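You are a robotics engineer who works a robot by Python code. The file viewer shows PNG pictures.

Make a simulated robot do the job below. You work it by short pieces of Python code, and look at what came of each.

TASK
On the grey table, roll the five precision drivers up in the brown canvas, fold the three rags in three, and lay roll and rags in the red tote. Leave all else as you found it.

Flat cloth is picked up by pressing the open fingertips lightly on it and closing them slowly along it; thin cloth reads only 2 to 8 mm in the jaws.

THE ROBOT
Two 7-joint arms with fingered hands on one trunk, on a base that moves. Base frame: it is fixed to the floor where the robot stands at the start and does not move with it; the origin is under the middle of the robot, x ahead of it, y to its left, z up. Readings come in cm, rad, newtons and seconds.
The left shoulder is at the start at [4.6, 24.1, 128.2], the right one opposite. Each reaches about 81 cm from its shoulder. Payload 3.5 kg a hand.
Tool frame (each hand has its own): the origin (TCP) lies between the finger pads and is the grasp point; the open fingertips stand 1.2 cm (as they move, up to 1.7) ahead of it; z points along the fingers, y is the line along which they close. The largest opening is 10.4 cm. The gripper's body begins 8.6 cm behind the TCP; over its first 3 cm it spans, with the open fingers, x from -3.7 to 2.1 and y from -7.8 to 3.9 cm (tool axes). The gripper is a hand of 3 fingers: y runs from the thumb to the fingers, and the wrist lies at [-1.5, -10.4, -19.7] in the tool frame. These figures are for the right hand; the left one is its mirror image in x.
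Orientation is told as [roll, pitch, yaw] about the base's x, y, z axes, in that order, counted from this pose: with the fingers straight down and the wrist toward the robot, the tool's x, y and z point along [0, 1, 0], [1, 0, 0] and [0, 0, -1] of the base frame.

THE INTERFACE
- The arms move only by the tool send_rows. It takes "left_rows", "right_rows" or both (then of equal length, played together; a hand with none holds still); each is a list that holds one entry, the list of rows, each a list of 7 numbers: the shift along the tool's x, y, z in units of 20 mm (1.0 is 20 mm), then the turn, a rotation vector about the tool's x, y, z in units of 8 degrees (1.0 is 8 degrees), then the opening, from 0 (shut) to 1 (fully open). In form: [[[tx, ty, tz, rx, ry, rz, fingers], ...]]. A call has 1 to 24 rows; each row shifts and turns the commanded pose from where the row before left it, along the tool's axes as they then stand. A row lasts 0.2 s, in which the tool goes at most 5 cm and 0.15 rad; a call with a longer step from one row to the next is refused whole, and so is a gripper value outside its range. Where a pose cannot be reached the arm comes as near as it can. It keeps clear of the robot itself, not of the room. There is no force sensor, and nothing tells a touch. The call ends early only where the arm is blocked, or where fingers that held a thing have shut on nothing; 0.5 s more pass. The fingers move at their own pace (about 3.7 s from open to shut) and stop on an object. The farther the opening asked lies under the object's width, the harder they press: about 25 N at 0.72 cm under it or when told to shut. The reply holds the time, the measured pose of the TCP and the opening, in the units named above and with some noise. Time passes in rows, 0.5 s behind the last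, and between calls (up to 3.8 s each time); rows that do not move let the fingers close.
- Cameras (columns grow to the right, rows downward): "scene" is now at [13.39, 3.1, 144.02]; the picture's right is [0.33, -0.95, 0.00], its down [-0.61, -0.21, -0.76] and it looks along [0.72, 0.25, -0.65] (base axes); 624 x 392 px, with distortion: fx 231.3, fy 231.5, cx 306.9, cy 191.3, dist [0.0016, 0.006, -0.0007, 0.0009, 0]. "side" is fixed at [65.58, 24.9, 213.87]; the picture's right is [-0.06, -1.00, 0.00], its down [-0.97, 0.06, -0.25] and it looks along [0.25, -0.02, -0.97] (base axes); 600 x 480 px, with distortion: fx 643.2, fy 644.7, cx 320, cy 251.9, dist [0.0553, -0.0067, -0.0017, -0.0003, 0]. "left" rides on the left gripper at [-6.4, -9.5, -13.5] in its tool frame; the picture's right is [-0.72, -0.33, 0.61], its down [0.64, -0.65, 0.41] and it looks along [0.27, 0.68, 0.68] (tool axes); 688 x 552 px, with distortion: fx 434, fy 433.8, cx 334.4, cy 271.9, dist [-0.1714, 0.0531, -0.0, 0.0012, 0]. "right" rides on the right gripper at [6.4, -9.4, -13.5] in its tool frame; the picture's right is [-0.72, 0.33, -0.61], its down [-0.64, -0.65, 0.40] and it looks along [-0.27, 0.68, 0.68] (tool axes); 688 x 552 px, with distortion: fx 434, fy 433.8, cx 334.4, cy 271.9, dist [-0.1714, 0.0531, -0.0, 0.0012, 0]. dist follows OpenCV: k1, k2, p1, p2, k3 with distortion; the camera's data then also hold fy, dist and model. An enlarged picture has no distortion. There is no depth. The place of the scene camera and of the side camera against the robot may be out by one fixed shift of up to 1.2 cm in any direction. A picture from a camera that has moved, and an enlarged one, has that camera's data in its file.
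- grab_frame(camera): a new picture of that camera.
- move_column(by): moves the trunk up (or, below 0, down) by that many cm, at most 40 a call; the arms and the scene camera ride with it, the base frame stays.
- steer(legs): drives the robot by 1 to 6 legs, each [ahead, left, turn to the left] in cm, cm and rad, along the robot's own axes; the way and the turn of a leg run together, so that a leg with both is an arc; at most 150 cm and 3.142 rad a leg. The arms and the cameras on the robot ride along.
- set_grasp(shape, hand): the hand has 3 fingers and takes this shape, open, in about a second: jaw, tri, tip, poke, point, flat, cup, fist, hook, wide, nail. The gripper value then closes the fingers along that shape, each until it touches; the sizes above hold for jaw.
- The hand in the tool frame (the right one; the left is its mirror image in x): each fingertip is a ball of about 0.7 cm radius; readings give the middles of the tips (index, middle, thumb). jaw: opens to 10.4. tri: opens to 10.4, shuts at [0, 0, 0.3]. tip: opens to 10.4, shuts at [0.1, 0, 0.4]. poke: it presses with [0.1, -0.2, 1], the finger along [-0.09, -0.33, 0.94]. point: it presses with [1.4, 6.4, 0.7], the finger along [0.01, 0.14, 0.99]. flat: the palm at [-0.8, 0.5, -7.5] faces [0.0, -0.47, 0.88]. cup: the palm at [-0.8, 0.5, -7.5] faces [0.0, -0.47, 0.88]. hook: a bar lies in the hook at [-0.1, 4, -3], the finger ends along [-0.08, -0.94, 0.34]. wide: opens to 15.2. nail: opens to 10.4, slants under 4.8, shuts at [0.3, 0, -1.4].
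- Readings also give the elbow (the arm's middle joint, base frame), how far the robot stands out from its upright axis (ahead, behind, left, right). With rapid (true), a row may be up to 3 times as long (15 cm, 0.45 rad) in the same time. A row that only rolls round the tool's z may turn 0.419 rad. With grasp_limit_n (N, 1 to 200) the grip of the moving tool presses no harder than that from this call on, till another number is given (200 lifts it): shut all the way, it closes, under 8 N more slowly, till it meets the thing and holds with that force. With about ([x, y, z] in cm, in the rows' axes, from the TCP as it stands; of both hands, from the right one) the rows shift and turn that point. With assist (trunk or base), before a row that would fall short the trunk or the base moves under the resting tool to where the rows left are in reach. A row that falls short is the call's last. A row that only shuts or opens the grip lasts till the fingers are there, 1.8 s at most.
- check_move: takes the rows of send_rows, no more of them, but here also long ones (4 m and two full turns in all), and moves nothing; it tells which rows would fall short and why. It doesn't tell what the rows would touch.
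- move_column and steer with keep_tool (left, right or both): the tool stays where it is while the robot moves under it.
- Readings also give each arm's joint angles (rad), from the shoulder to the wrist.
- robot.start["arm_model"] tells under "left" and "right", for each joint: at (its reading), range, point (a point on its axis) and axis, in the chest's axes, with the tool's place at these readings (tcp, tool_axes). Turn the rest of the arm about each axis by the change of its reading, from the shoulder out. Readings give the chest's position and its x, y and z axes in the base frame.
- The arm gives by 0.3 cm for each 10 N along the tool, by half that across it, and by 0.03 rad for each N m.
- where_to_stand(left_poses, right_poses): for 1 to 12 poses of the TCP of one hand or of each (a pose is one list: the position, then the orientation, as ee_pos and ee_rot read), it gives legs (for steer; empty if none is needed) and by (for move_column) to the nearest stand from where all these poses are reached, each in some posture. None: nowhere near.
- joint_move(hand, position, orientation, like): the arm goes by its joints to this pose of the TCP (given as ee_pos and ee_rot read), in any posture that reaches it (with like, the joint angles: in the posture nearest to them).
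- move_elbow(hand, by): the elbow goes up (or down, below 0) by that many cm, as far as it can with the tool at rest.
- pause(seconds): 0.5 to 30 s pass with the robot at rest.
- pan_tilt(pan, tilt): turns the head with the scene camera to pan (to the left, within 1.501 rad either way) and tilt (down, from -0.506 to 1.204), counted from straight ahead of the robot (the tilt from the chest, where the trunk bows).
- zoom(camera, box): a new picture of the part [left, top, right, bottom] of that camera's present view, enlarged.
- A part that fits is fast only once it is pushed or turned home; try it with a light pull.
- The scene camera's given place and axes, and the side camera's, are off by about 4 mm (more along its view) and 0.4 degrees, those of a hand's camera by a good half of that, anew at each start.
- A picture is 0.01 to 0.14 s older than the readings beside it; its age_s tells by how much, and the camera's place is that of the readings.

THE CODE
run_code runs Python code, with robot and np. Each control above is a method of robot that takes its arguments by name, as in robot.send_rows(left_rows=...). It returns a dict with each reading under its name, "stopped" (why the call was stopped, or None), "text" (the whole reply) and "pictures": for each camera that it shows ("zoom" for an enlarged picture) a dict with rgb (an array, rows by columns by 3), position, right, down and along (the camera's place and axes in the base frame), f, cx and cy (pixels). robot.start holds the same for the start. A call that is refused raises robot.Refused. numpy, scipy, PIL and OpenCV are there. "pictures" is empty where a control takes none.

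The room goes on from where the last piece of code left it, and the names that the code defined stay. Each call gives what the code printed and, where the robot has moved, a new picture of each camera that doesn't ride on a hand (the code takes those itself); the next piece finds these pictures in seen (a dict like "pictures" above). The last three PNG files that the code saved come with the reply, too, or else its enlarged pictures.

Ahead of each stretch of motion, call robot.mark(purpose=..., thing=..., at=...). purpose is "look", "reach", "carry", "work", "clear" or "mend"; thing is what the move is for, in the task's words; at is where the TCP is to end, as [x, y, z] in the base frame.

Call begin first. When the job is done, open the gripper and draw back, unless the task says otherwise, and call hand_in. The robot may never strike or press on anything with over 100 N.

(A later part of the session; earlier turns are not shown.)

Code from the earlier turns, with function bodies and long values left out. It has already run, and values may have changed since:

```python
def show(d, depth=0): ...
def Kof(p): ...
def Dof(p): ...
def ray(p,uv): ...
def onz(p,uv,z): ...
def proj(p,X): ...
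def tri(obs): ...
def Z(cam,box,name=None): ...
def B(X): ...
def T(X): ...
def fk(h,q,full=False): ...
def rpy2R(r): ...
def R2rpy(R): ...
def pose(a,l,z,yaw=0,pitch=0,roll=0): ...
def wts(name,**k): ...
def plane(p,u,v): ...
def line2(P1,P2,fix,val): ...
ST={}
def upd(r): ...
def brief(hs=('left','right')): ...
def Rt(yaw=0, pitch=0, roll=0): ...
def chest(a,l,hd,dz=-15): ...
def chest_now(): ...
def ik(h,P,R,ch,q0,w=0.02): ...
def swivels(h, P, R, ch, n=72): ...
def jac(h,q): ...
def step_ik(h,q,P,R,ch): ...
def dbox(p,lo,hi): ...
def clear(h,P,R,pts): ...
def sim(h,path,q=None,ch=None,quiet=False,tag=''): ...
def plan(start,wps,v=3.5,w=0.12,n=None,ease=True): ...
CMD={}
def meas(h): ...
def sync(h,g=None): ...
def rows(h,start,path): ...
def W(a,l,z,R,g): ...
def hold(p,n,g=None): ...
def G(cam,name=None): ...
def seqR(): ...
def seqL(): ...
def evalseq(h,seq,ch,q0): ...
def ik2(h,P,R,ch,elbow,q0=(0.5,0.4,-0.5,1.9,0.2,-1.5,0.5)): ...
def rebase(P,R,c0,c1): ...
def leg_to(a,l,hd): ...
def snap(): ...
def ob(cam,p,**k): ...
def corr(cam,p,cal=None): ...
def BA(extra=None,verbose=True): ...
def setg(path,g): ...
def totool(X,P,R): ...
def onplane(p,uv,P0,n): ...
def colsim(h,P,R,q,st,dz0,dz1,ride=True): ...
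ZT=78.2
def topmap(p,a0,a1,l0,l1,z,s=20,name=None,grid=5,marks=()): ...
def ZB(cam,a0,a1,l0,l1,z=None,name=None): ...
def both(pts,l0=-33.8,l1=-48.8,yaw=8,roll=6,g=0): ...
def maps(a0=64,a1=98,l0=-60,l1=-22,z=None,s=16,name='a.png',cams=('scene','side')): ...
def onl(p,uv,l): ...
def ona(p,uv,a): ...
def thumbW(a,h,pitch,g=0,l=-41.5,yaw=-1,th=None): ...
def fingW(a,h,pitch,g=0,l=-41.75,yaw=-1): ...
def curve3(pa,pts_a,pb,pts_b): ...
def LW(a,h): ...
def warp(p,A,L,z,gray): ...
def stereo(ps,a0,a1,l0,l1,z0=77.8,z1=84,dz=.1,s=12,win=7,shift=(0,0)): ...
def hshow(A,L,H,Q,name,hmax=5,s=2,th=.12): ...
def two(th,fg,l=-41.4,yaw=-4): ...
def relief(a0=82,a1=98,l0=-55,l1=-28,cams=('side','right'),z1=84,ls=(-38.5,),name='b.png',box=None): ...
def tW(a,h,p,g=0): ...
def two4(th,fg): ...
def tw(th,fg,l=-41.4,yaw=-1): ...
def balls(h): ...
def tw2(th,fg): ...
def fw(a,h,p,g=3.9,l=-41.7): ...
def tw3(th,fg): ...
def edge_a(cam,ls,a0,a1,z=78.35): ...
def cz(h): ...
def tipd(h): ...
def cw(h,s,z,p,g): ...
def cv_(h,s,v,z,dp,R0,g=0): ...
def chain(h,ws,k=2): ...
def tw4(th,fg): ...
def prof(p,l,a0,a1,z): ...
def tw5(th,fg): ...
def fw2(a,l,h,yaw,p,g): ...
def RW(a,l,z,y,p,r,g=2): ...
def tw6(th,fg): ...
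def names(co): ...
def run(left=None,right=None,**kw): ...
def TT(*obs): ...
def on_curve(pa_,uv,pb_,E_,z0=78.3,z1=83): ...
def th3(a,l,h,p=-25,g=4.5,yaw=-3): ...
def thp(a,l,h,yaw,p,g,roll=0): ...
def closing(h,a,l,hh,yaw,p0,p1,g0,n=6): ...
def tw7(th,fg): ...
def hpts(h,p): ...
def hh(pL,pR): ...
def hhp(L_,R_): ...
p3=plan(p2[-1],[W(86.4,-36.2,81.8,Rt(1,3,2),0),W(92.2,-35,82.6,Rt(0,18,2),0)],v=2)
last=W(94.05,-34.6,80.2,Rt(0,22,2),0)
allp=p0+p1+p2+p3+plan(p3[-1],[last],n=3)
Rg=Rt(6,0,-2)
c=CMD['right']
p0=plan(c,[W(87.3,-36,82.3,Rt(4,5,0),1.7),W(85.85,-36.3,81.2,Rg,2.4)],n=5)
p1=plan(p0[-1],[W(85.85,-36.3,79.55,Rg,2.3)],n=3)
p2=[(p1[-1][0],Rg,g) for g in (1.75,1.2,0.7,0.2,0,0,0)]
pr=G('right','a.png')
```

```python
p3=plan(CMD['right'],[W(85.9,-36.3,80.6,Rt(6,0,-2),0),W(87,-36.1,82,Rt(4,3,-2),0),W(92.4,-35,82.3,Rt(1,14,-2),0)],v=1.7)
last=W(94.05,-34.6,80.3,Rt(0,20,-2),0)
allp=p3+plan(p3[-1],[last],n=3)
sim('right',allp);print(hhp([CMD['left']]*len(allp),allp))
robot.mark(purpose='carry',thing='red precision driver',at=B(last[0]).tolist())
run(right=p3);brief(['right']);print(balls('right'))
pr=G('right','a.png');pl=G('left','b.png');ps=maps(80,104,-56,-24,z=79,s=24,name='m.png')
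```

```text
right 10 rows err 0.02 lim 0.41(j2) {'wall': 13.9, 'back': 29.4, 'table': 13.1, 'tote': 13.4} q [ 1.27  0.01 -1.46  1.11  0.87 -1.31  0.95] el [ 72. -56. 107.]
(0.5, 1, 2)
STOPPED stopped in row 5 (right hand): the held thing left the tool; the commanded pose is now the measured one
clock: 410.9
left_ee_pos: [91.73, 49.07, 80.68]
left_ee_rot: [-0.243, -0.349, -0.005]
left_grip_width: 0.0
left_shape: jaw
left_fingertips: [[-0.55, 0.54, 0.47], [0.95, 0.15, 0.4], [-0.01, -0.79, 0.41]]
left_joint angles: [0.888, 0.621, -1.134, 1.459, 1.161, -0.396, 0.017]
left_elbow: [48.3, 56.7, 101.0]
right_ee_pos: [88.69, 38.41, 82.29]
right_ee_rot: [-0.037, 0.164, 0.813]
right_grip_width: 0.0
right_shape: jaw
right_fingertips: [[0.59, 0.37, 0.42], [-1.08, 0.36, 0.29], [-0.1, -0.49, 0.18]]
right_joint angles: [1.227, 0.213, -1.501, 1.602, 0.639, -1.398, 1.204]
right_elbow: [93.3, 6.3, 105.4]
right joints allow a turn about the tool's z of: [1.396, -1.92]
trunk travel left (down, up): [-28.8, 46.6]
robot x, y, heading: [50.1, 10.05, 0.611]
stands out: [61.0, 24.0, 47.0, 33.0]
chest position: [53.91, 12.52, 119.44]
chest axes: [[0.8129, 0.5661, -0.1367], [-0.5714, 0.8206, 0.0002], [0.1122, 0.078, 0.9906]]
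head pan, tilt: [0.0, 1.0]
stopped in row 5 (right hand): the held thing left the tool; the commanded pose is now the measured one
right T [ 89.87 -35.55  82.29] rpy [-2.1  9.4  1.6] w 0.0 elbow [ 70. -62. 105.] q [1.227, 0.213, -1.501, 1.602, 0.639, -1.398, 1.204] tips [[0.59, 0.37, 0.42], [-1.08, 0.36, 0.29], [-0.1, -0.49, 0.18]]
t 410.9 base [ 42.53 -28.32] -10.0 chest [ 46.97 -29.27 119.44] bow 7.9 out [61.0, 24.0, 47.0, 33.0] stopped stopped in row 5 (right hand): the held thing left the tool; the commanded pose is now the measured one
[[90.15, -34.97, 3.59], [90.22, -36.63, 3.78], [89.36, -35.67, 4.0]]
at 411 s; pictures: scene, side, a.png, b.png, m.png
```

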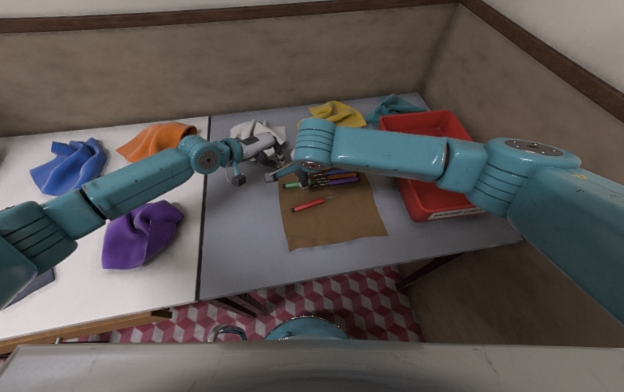

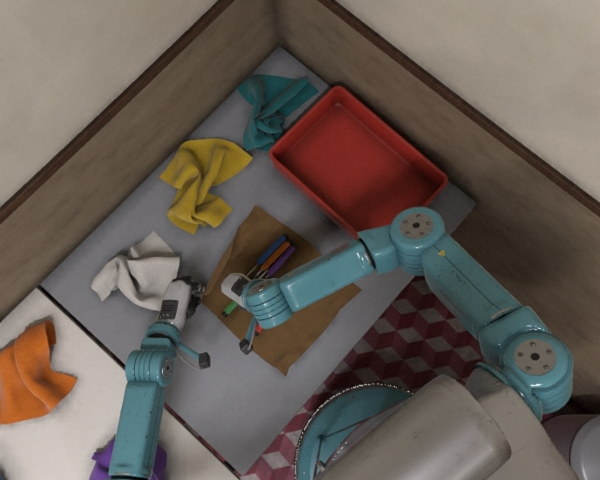

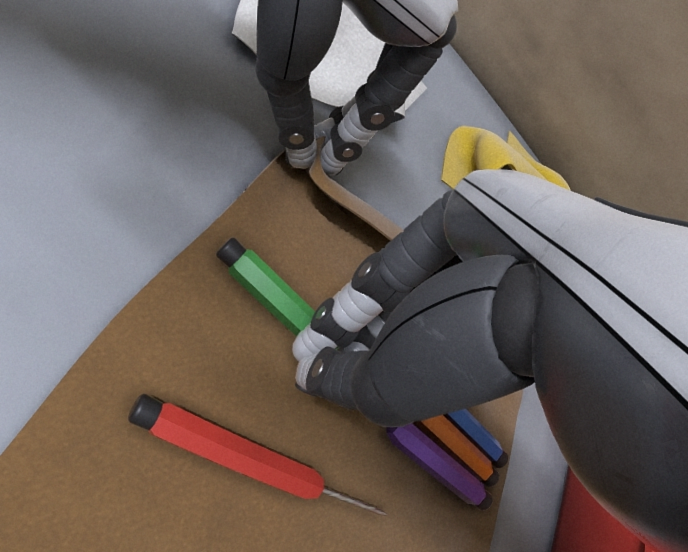

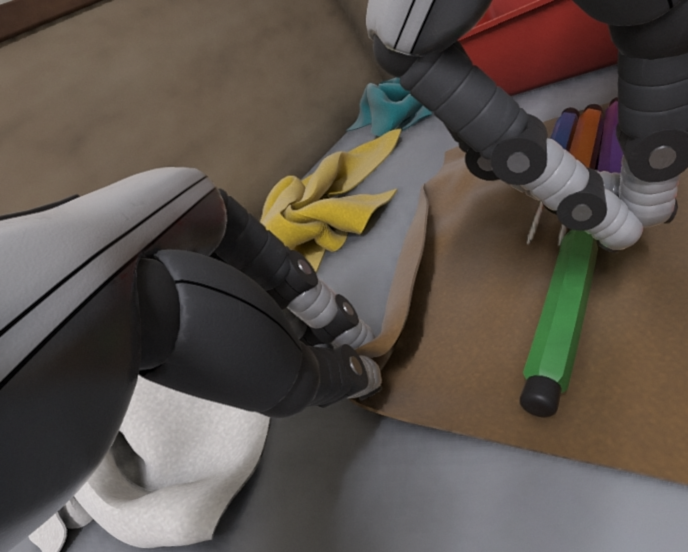

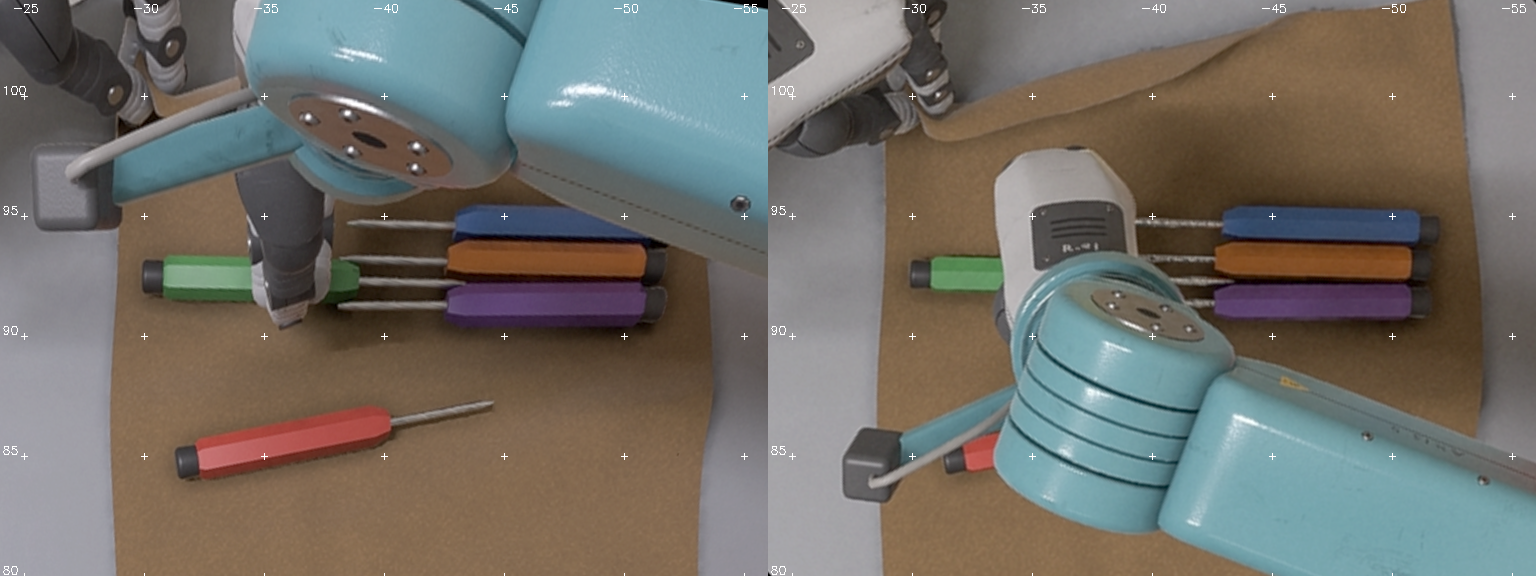

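```python
for uv in [(141,410),(323,489),(383,513)]: print(T(onz(pr,uv,ZT+.85)).round(2))
sync('right',0)
Rg=Rt(10.5,-3.5,0.5)
c=CMD['right']
p0=plan(c,[W(87,-36,82.3,Rt(7,2,0),1.7),W(85.5,-36.2,81.2,Rg,2.4)],n=5)
p1=plan(p0[-1],[W(85.5,-36.2,79.42,Rg,2.3)],n=3)
robot.mark(purpose='mend',thing='red precision driver',at=B(p1[-1][0]).tolist())
run(right=p0+p1,grasp_limit_n=7);print(balls('right'))
pr=G('right','a.png')
```

```text
[ 84.64 -31.68  79.05]
[ 86.43 -40.58  79.05]
[ 87.15 -44.47  79.05]
right at [ 85.48 -36.24  79.44] err [-0.02 -0.04  0.02] rot [-0.2 -0.  -0.1] w 2.37
[[87.19, -35.28, 0.95], [87.53, -36.93, 1.03], [83.62, -36.6, 0.85]]
at 413 s; pictures: scene, side, a.png
```

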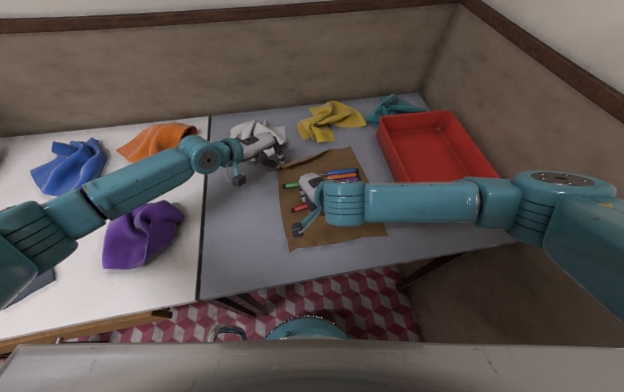

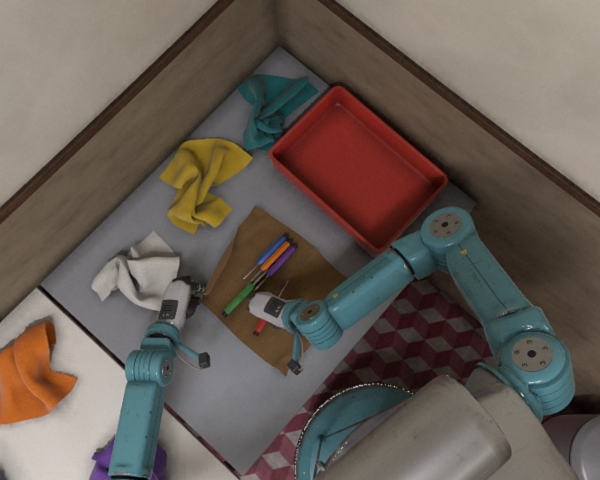

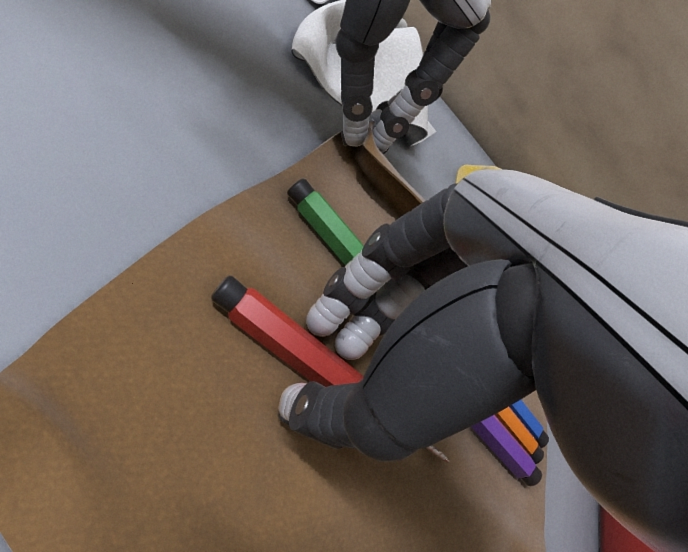

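```python
Rg=Rt(10.5,-2,2)
P_=np.array([85.5,-36.2,79.26])
p2=[(P_,Rg,g) for g in (2.3,1.75,1.2,0.7,0.2,0,0,0)]
run(right=p2,grasp_limit_n=8);print(balls('right'))
p3=plan(CMD['right'],[W(85.5,-36.2,80.6,Rg,0)],n=3)
run(right=p3);print(balls('right'))
pr=G('right','a.png')
```

```text
right at [ 85.52 -36.19  79.3 ] err [0.02 0.01 0.04] rot [-0.1  0.1 -0.2] w 1.59
[[86.64, -35.38, 0.9], [87.13, -37.01, 0.78], [84.29, -36.32, 0.88]]
right at [ 85.46 -36.19  80.56] err [-0.04  0.01 -0.04] rot [-0.1  0.1 -0.1] w 1.59
[[86.58, -35.38, 2.16], [87.08, -37.01, 2.04], [84.23, -36.32, 2.14]]
at 416 s; pictures: scene, side, a.png
```

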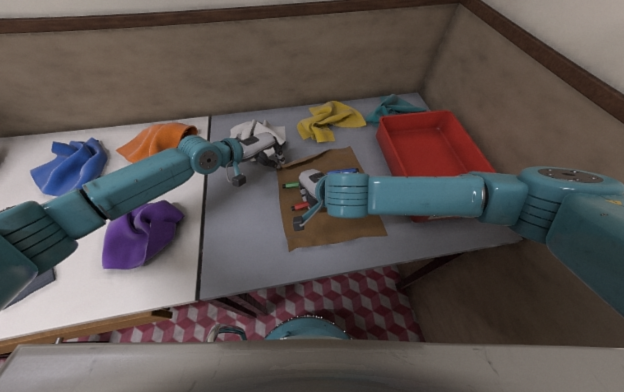

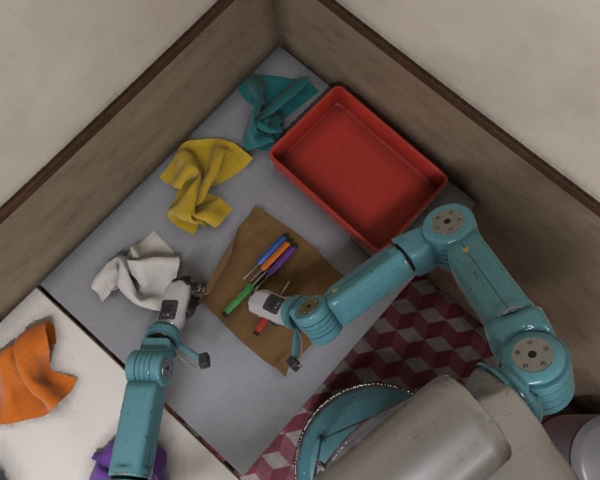

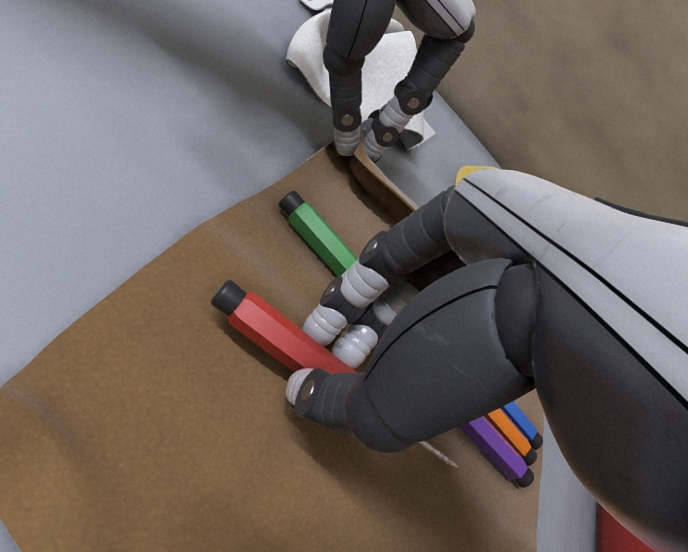

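```python
p3=plan(CMD['right'],[W(87.5,-36,82,Rt(7,2,2),0),W(93.2,-35,82.0,Rt(1,13,2),0)],v=1.7)
last=W(94.05,-34.6,80.3,Rt(0,17,2),0)
allp=p3+plan(p3[-1],[last],n=3)
sim('right',allp);print(hhp([CMD['left']]*len(allp),allp))
robot.mark(purpose='carry',thing='red precision driver',at=B(last[0]).tolist())
run(right=p3);print(balls('right'))
pr=G('right','a.png');pl=G('left','b.png');ps=maps(80,104,-56,-24,z=79,s=24,name='m.png')
```

```text
right 10 rows err 0.01 lim 0.48(j2) {'wall': 12.3, 'back': 30.3, 'table': 14.0, 'tote': 13.3} q [ 1.24  0.08 -1.45  1.21  0.83 -1.26  1.02] el [ 72. -58. 106.]
(1.2, 1, 1)
right at [ 93.14 -34.97  82.08] err [-0.06  0.03  0.08] rot [ 0.2  0.3 -0.1] w 1.59
[[94.28, -34.36, 3.36], [94.46, -36.05, 3.19], [91.89, -34.9, 3.99]]
at 418 s; pictures: scene, side, a.png, b.png, m.png
```

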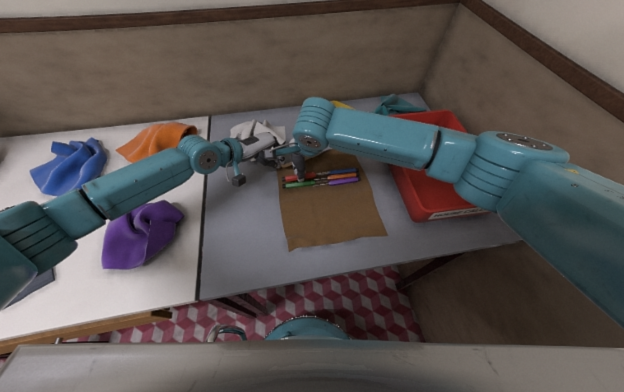

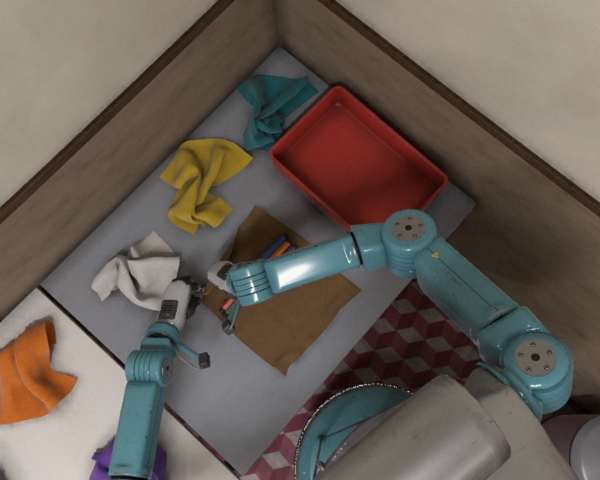

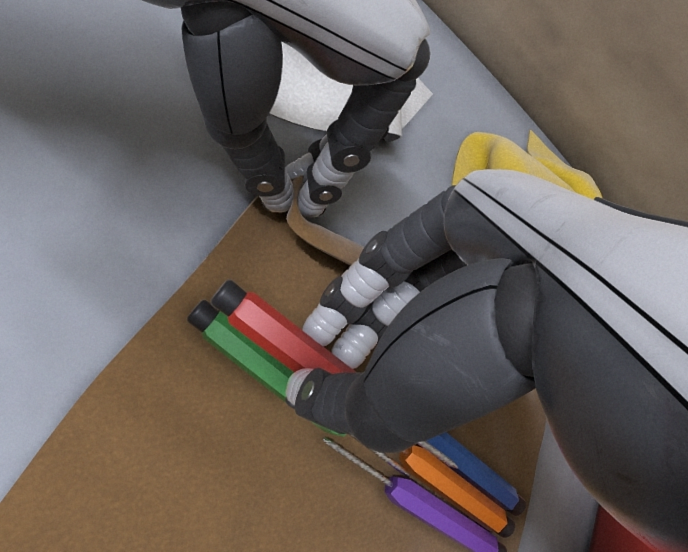

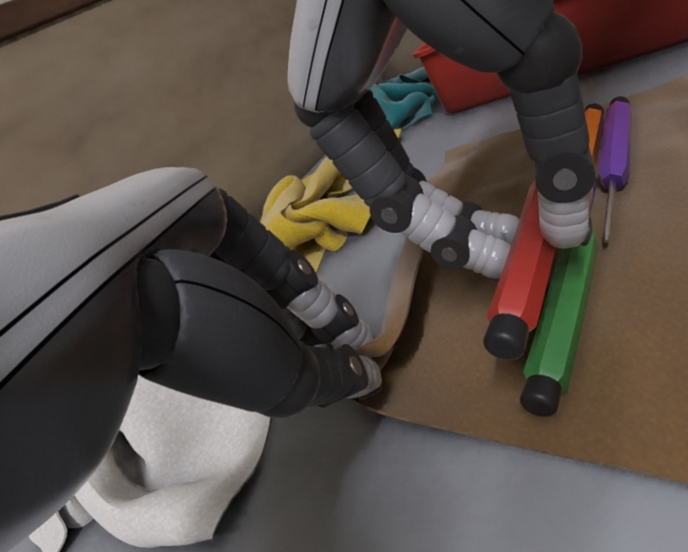

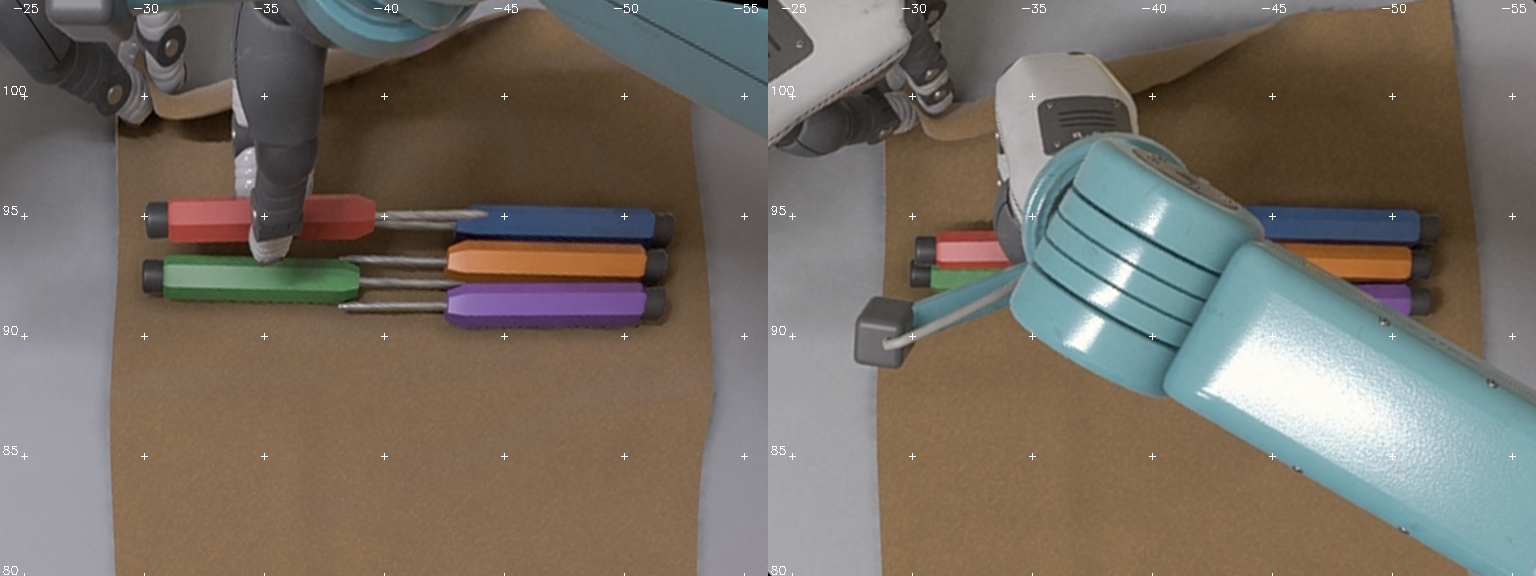

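```python
cap=TT((pr,(223,295)),(pl,(506,339)));gc=TT((pr,(199,315)),(pl,(540,397)));print(cap,gc)
sc=ps[0];uv=proj(sc,B([[95.1,-44.3,79]]))[0];tp=TT((sc,uv),(pr,(456,466)));print('tip',tp)
P_,R_=meas('right');cc=R_.T@(cap+[0,0,ZT]-P_);tt=R_.T@(tp+[0,0,ZT]-P_)
for yaw,roll in ((0,2),(1,1),(0,0)):
    Re=Rt(yaw,17,roll);Pe=np.array([93.95,gc[1]+.2,ZT+1.65])-Re@cc
    print(yaw,roll,Pe.round(2),'tip',(Pe+Re@tt-[0,0,ZT]).round(2),[(Pe+Re@np.array(t)-[0,0,ZT]).round(2) for t in ST['right_fingertips']])
```

```text
[ 92.73 -30.45   3.51] [ 92.35 -30.36   0.74]
tip [ 92.9  -43.51   3.88]
0 2 [ 94.32 -34.69  80.21] tip [ 93.95 -43.22   2.06] [array([ 95.43, -34.09,   1.42]), array([ 95.58, -35.79,   1.24]), array([ 93.08, -34.59,   2.2 ])]
1 1 [ 94.42 -34.67  80.29] tip [ 94.25 -43.21   2.28] [array([ 95.52, -34.06,   1.48]), array([ 95.7 , -35.75,   1.33]), array([ 93.18, -34.6 ,   2.28])]
0 0 [ 94.36 -34.67  80.36] tip [ 94.09 -43.2    2.5 ] [array([ 95.47, -34.08,   1.55]), array([ 95.63, -35.78,   1.43]), array([ 93.12, -34.58,   2.35])]
at 418 s; pictures: none, as the robot has not moved
```

```python
Re=Rt(0,17,3.3)
p1=plan(CMD['right'],[W(94.3,-34.65,80.15,Re,0)],n=4)
p2=[(p1[-1][0],Re,g) for g in (0,1.8,2.3)]
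run(right=p1+[p2[0]]);run(right=p2[1:]);print(balls('right'))
robot.mark(purpose='reach',thing='far edge of the brown canvas',at=B([102,-47.8,83.2]).tolist())
c=CMD['right']
pr_=plan(c,[(c[0]+[-.1,-.1,2],Re,2.6),W(97.5,-42,85,Rt(5,4,1),3.6),W(102.2,-47.6,84.2,Rt(8,-6,0),4.2)],v=3)
pl_=hold(CMD['left'],2)+plan(CMD['left'],[W(98.3,-30.0,83.4,Rt(-30,-24,0),0)],n=len(pr_)-2)
sim('right',pr_);sim('left',pl_);print(hhp(pl_,pr_))
run(left=pl_,right=pr_);brief();print(tipd('left'))
pr=G('right','a.png');pl=G('left','b.png');ps=maps(84,108,-56,-24,z=79,s=24,name='m.png')
```

```text
right at [ 94.31 -34.64  80.17] err [0.01 0.01 0.02] rot [ 0.   0.  -0.2] w 1.59
right at [ 94.31 -34.63  80.17] err [0.01 0.02 0.02] rot [-0.1 -0.1 -0.2] w 2.26
[[96.05, -34.02, 1.03], [96.02, -35.67, 1.02], [92.41, -34.64, 2.3]]
 right 8 rows err 0.01 lim 0.50(j2) {'wall': 10.9, 'back': 28.2, 'table': 15.9, 'tote': 12.6} q [ 1.26  0.44 -1.42  1.39  0.64 -0.88  0.85] el [ 68. -68. 107.]
 left 8 rows err 0.01 lim 0.70(j4) {'wall': 54.1, 'back': 27.0, 'table': 9.5, 'tote': 30.0} q [ 0.52  0.43 -0.76  1.82  0.03 -0.85  0.63] el [67.  2. 94.]
(0.9, 1, 1)
left at [ 98.27 -30.    83.4 ] err [-0.03  0.    0.  ] rot [ 0.2 -0.  -0.2] w 0.0
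right at [102.22 -47.6   84.15] err [ 0.02 -0.   -0.05] rot [-0.3  0.2 -0. ] w 4.11
left T [ 98.27 -30.    83.4 ] rpy [  0.2 -23.9 -30.3] w 0.0 elbow [67.  2. 94.] q [0.524, 0.431, -0.766, 1.819, 0.03, -0.848, 0.627] tips [[-0.55, 0.54, 0.47], [0.95, 0.15, 0.4], [-0.01, -0.79, 0.41]]
right T [102.22 -47.6   84.15] rpy [-0.2 -5.8  8. ] w 4.11 elbow [ 68. -68. 107.] q [1.255, 0.435, -1.414, 1.382, 0.637, -0.887, 0.841] tips [[0.56, 2.86, 0.44], [-1.07, 2.8, 0.36], [0.04, -2.9, 0.27]]
t 422.4 base [ 42.54 -28.31] -10.0 chest [ 47.   -29.25 119.42] bow 7.9 out [69.0, 24.0, 42.0, 41.0] stopped None
[1.44 1.34]
at 422 s; pictures: scene, side, a.png, b.png, m.png
```

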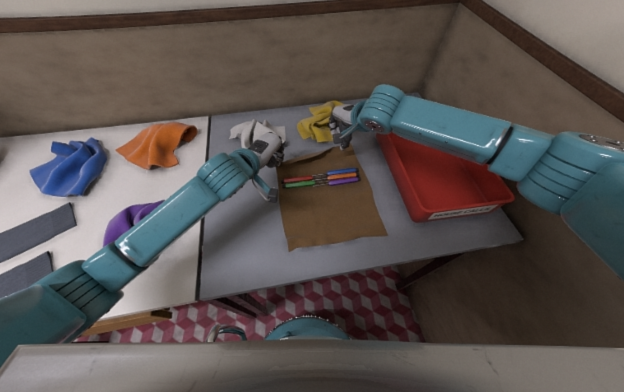

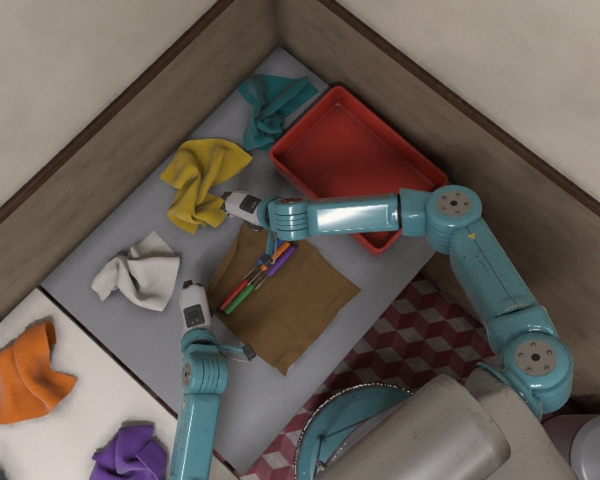

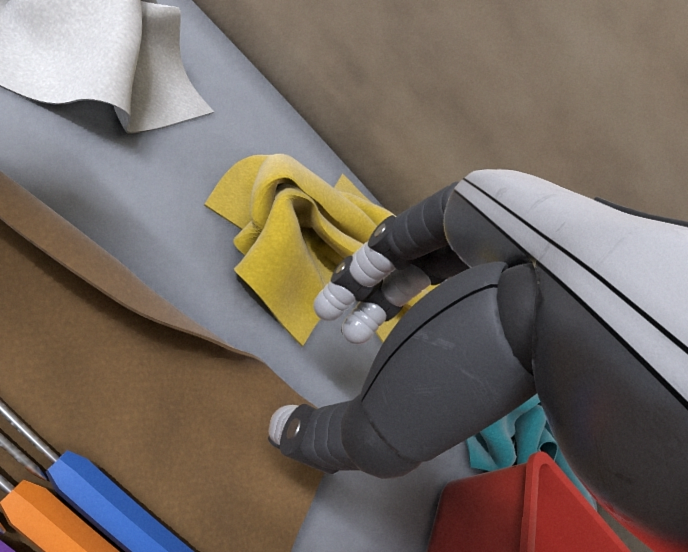

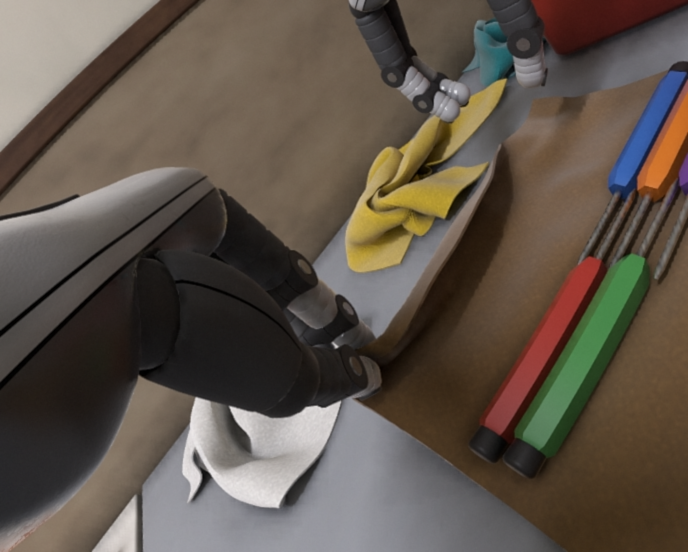

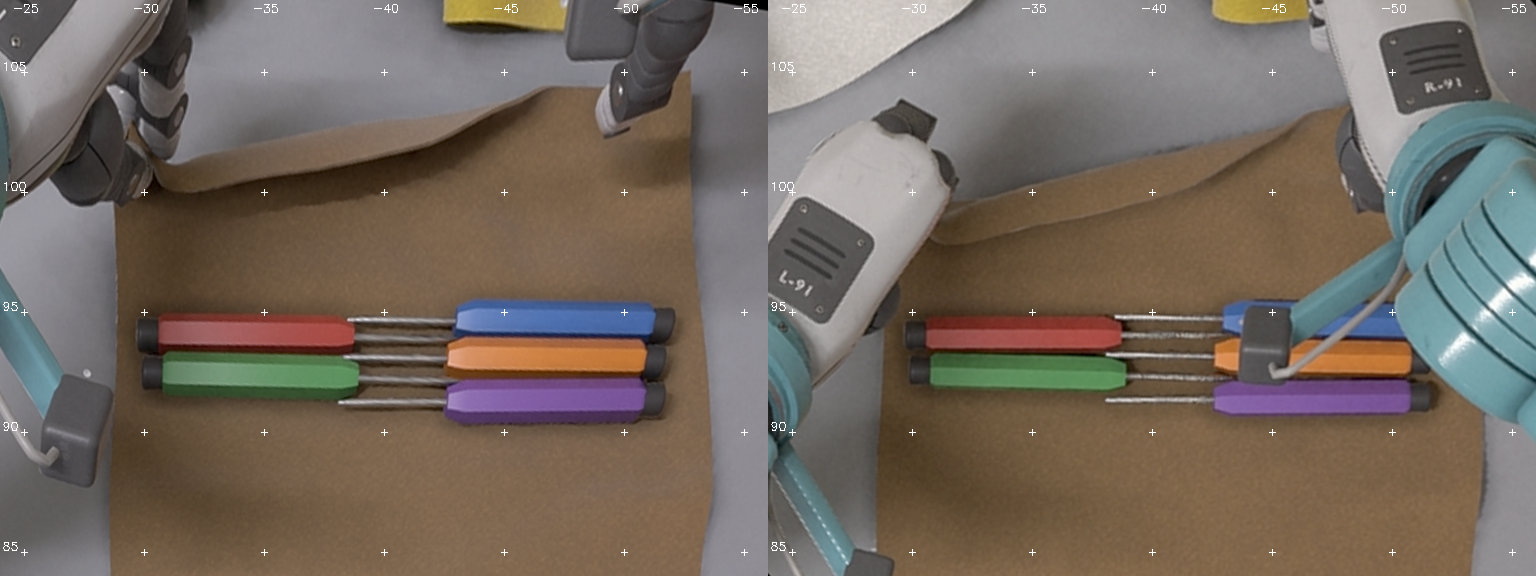

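```python
sc,sd=ps
def muv(p,a,l,z=79): return proj(p,B([[a,l,z]]))[0]
Es=np.array([muv(sc,a,l) for a,l in [(100.0,-32),(100.7,-36),(101.5,-40),(101.9,-42),(103.0,-44.4),(103.9,-45.9),(104.4,-46.8),(104.35,-49)]])
for a,l in [(99.7,-40.5),(100.3,-42),(101.6,-44),(102.6,-45.8),(103.25,-46.8),(103.5,-48)]:
    print(on_curve(sd,muv(sd,a,l),sc,Es,78.3,85))
Er=np.array([(0,222),(70,275),(135,318),(190,338),(230,350),(258,358),(285,382),(315,410)],float)
for a,l in [(99.7,-40.5),(100.3,-42),(101.6,-44),(102.6,-45.8),(103.25,-46.8),(103.5,-48)]:
    print('r',on_curve(sd,muv(sd,a,l),pr,Er,78.3,85))
```

```text
(np.float64(0.1), array([ 98.81, -40.2 ,   4.12]))
(np.float64(0.0), array([ 99.49, -41.7 ,   3.76]))
(np.float64(0.0), array([100.96, -43.73,   3.07]))
(np.float64(0.1), array([101.91, -45.49,   3.19]))
(np.float64(0.1), array([102.7 , -46.54,   2.65]))
(np.float64(0.0), array([103.08, -47.79,   2.2 ]))
r (np.float64(0.1), array([ 99.04, -40.28,   3.25]))
r (np.float64(0.0), array([ 99.72, -41.78,   2.92]))
r (np.float64(0.1), array([101.14, -43.81,   2.44]))
r (np.float64(0.1), array([102.05, -45.55,   2.68]))
r (np.float64(0.1), array([102.8 , -46.59,   2.32]))
r (np.float64(0.0), array([103.17, -47.84,   1.9 ]))
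at 422 s; pictures: none, as the robot has not moved
```

```python
w1=thp(100.3,-47.4,1.55,10,4.5,3.8,0)
app=plan(CMD['right'],[(w1[0]+[0.15,0,1.6],w1[1],3.9),w1],n=5)
print((w1[0]+w1[1]@np.array([0,2.6,.4])-[0,0,ZT]).round(2))
cl=[]
for i,(g,p,h_,a_) in enumerate([(3.25,5,1.55,100.3),(2.7,6,1.55,100.3),(2.15,7,1.55,100.3),(1.6,7,1.6,100.3),(1.05,5,1.7,100.3),(.5,2,1.8,100.3),(0,-2,1.9,100.3),(0,-4,1.9,100.3)]):
    cl.append(thp(a_,-47.4,h_,10,p,g,0))
sim('right',app+cl)
robot.mark(purpose='reach',thing='far edge of the brown canvas',at=B(cl[-1][0]).tolist())
run(right=app+cl,grasp_limit_n=9);brief(['right']);print(balls('right'),tipd('right'))
pr=G('right','a.png');pl=G('left','b.png')
```

```text
[105.46 -46.49   1.07]
 right 13 rows err 0.01 lim 0.66(j2) {'wall': 11.5, 'back': 24.5, 'table': 12.9, 'tote': 10.1} q [ 1.21  0.42 -1.45  1.33  0.64 -0.82  0.82] el [ 68. -67. 106.]
right at [101.03 -47.21  80.53] err [0.01 0.07 0.05] rot [ 0.1  0.1 -0.2] w 0.0
right T [101.03 -47.21  80.53] rpy [ 0.1 -3.9  9.8] w 0.0 elbow [ 68. -67. 106.] q [1.229, 0.421, -1.475, 1.333, 0.648, -0.815, 0.836] tips [[0.67, 0.51, 0.54], [-1.04, 0.43, 0.47], [-0.12, -0.89, 0.49]]
t 425.5 base [ 42.54 -28.31] -10.0 chest [ 47.   -29.25 119.4 ] bow 7.9 out [66.0, 24.0, 42.0, 41.0] stopped None
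[[101.45, -46.45, 1.83], [101.66, -48.15, 1.89], [100.21, -47.47, 1.78]] [1.61 1.61]
at 426 s; pictures: scene, side, a.png, b.png
```

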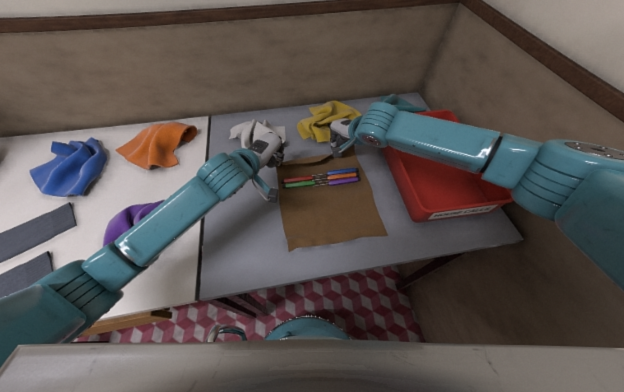

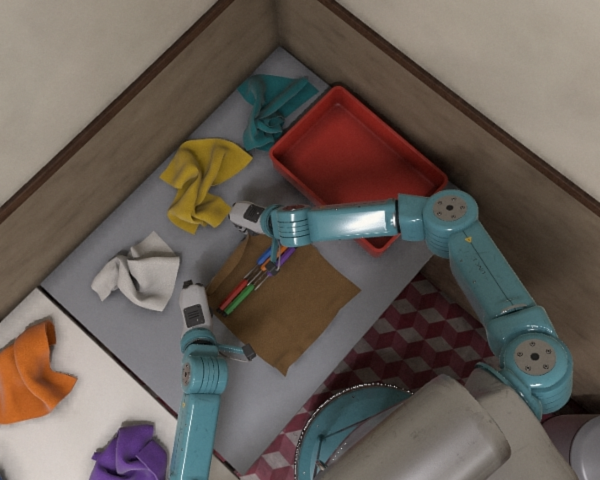

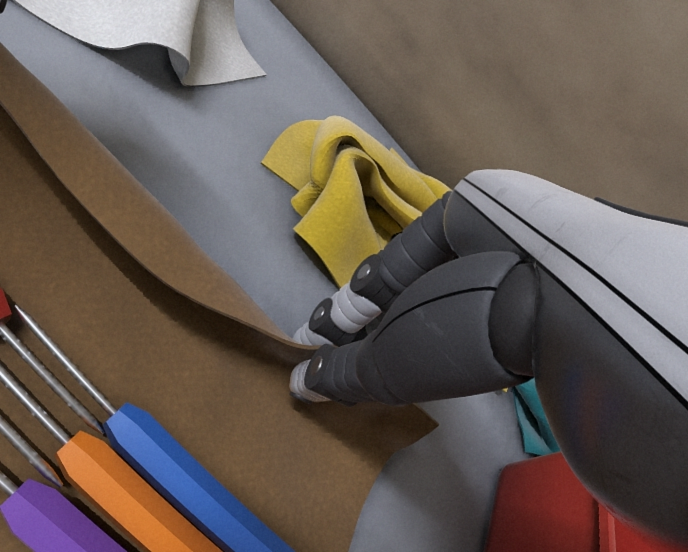

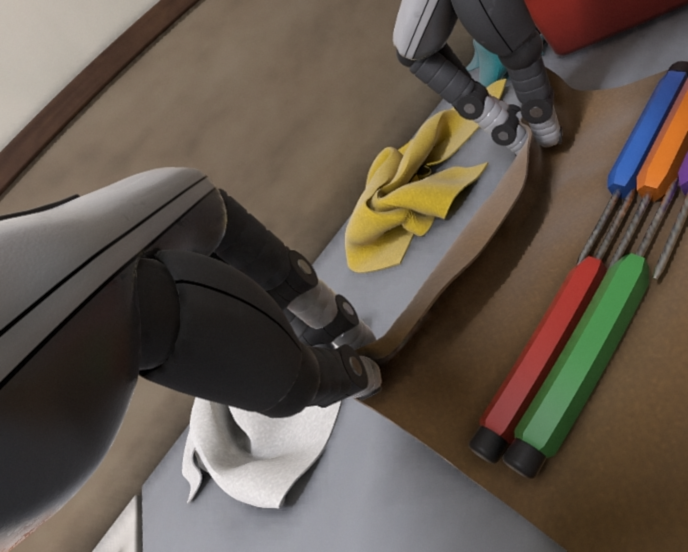

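```python
wr=[W(99.5,-47.3,82.6,Rt(8,-14,0),0),W(96.6,-47.3,84.1,Rt(6,-28,0),0),W(93.4,-47.3,83.5,Rt(4,-40,0),0),W(91.1,-47.3,81.55,Rt(3,-48,0),0)]
wl=[W(98.0,-30,83.7,Rt(-27,-26,0),0),W(96,-30,84.6,Rt(-23,-32,0),0),W(92.8,-30,83.7,Rt(-19,-41,0),0),W(90.2,-30,81.4,Rt(-16,-48,0),0)]
pr_=chain('right',wr,3);pl_=chain('left',wl,3)
sim('right',pr_);sim('left',pl_);print(hhp(pl_,pr_))
robot.mark(purpose='work',thing='far flap of the brown canvas',at=B(wr[-1][0]).tolist())
run(left=pl_,right=pr_);brief();print(tipd('left'),tipd('right'),balls('left'),balls('right'))
pr=G('right','a.png');pl=G('left','b.png');ps=maps(80,104,-56,-24,z=79.8,s=24,name='m.png')
```

```text
right 12 rows err 0.01 lim 0.65(j4) {'wall': 6.9, 'back': 30.1, 'table': 3.2, 'tote': 5.9} q [ 0.56  0.64 -1.29  1.79 -1.05 -0.91  1.8 ] el [ 53. -71.  96.]
 left 12 rows err 0.02 lim 0.51(j2) {'wall': 50.9, 'back': 34.3, 'table': 3.0, 'tote': 26.3} q [-0.08  0.11 -0.57  1.83 -1.37 -0.49  1.36] el [50. -3. 89.]
(5.9, 8, 8)
left at [ 90.19 -30.03  81.32] err [-0.01 -0.03 -0.08] rot [-0.1  0.  -0.4] w 0.0
right at [ 91.08 -47.34  81.54] err [-0.02 -0.04 -0.01] rot [ 0.1  0.1 -0.1] w 0.0
left T [ 90.19 -30.03  81.32] rpy [ -0.1 -48.  -16.3] w 0.0 elbow [51. -2. 89.] q [-0.04, 0.169, -0.628, 1.831, -1.342, -0.548, 1.393] tips [[-0.55, 0.54, 0.47], [0.95, 0.15, 0.4], [-0.01, -0.79, 0.41]]
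right T [ 91.08 -47.34  81.54] rpy [  0.2 -47.9   2.8] w 0.0 elbow [ 53. -71.  96.] q [0.557, 0.639, -1.283, 1.794, -1.047, -0.909, 1.803] tips [[0.8, 0.36, 0.53], [-1.27, 0.09, 0.42], [0.06, -0.56, 0.52]]
t 428.9 base [ 42.54 -28.31] -10.0 chest [ 47.03 -29.25 119.39] bow 7.9 out [54.0, 24.0, 34.0, 47.0] stopped None
[1.44 1.34] [1.18 1.48] [[90.72, -30.76, 3.21], [90.84, -29.23, 2.96], [89.97, -29.98, 2.26]] [[91.68, -46.51, 3.25], [91.52, -48.59, 3.12], [91.09, -47.28, 2.58]]
at 429 s; pictures: scene, side, a.png, b.png, m.png
```

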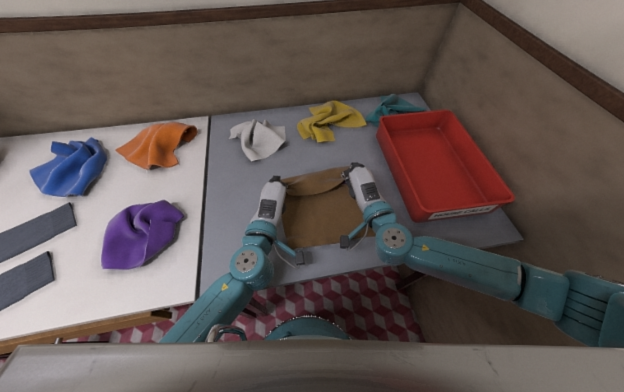

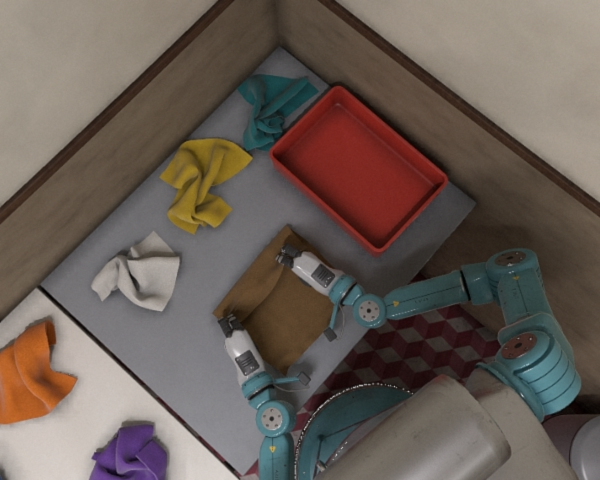

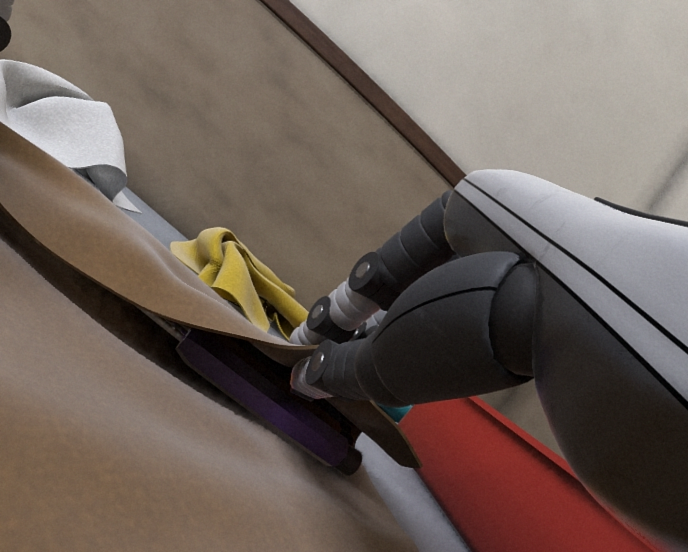

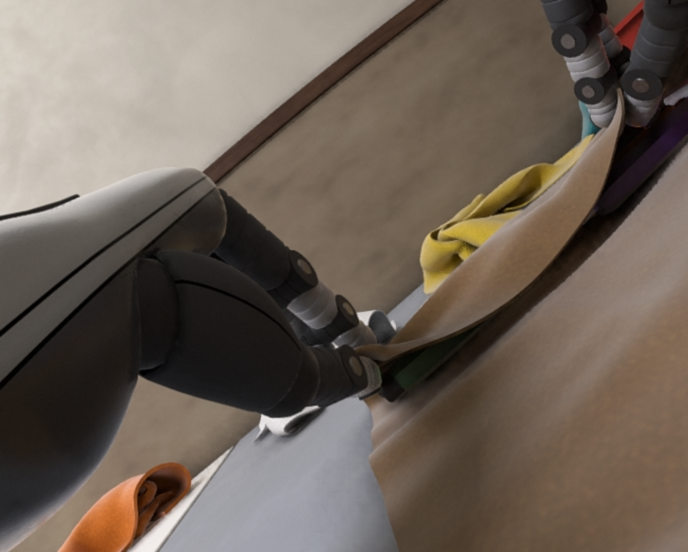

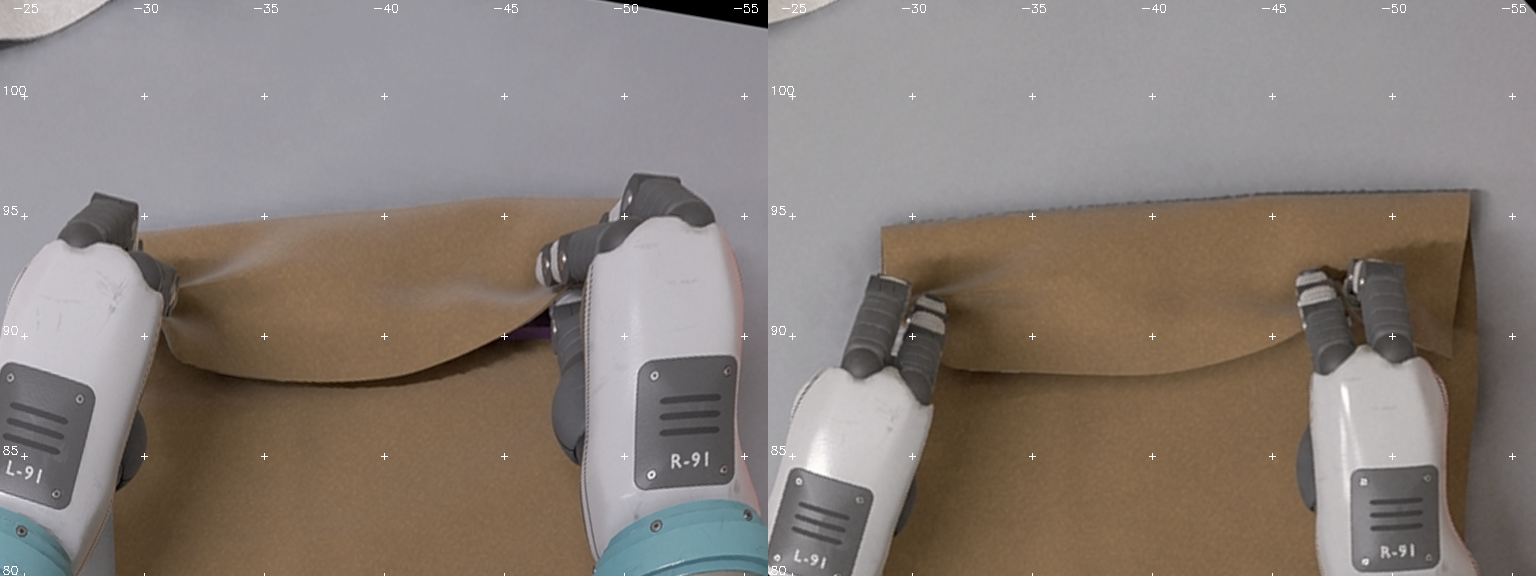

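```python
zr=Z('right',[100,260,440,500],'a.png');zl=Z('left',[330,230,600,450],'b.png')
sc,sd=ps
print('purple sh',TT((pr,(181,343)),(pl,(597,207))),T(onz(pr,(181,343),ZT+.85)).round(2),'cap',T(onz(pr,(355,463),ZT+.85)).round(2))
print('green cap',T(onz(pl,(390,392),ZT+.85)).round(2))
Er=np.array([(0,205),(30,235),(70,267),(105,290),(137,305),(190,326),(250,338),(300,347)],float)
for a,l in [(88.7,-32),(88.45,-35),(88.4,-38),(88.45,-40),(88.8,-42.5),(89.4,-45)]:
    print('r',on_curve(sd,muv(sd,a,l,79.8),pr,Er,78.3,85))
print('corner',TT((sd,muv(sd,89.1,-52.5,79.8)),(pr,(420,467))))
```

```text
purple sh [ 90.84 -42.71   0.5 ] [ 89.34 -42.64  79.05] cap [ 90.29 -51.24  79.05]
green cap [ 90.24 -30.38  79.05]
r (np.float64(105.4), array([ 88.96, -32.04,   0.22]))
r (np.float64(11.1), array([ 88.61, -35.04,   0.73]))
r (np.float64(0.3), array([ 88.56, -38.06,   0.73]))
r (np.float64(0.4), array([ 88.57, -40.06,   0.97]))
r (np.float64(0.2), array([ 88.79, -42.49,   1.66]))
r (np.float64(0.3), array([ 89.17, -44.85,   2.8 ]))
corner [ 88.8  -52.45   2.63]
at 429 s; pictures: a.png, b.png
```

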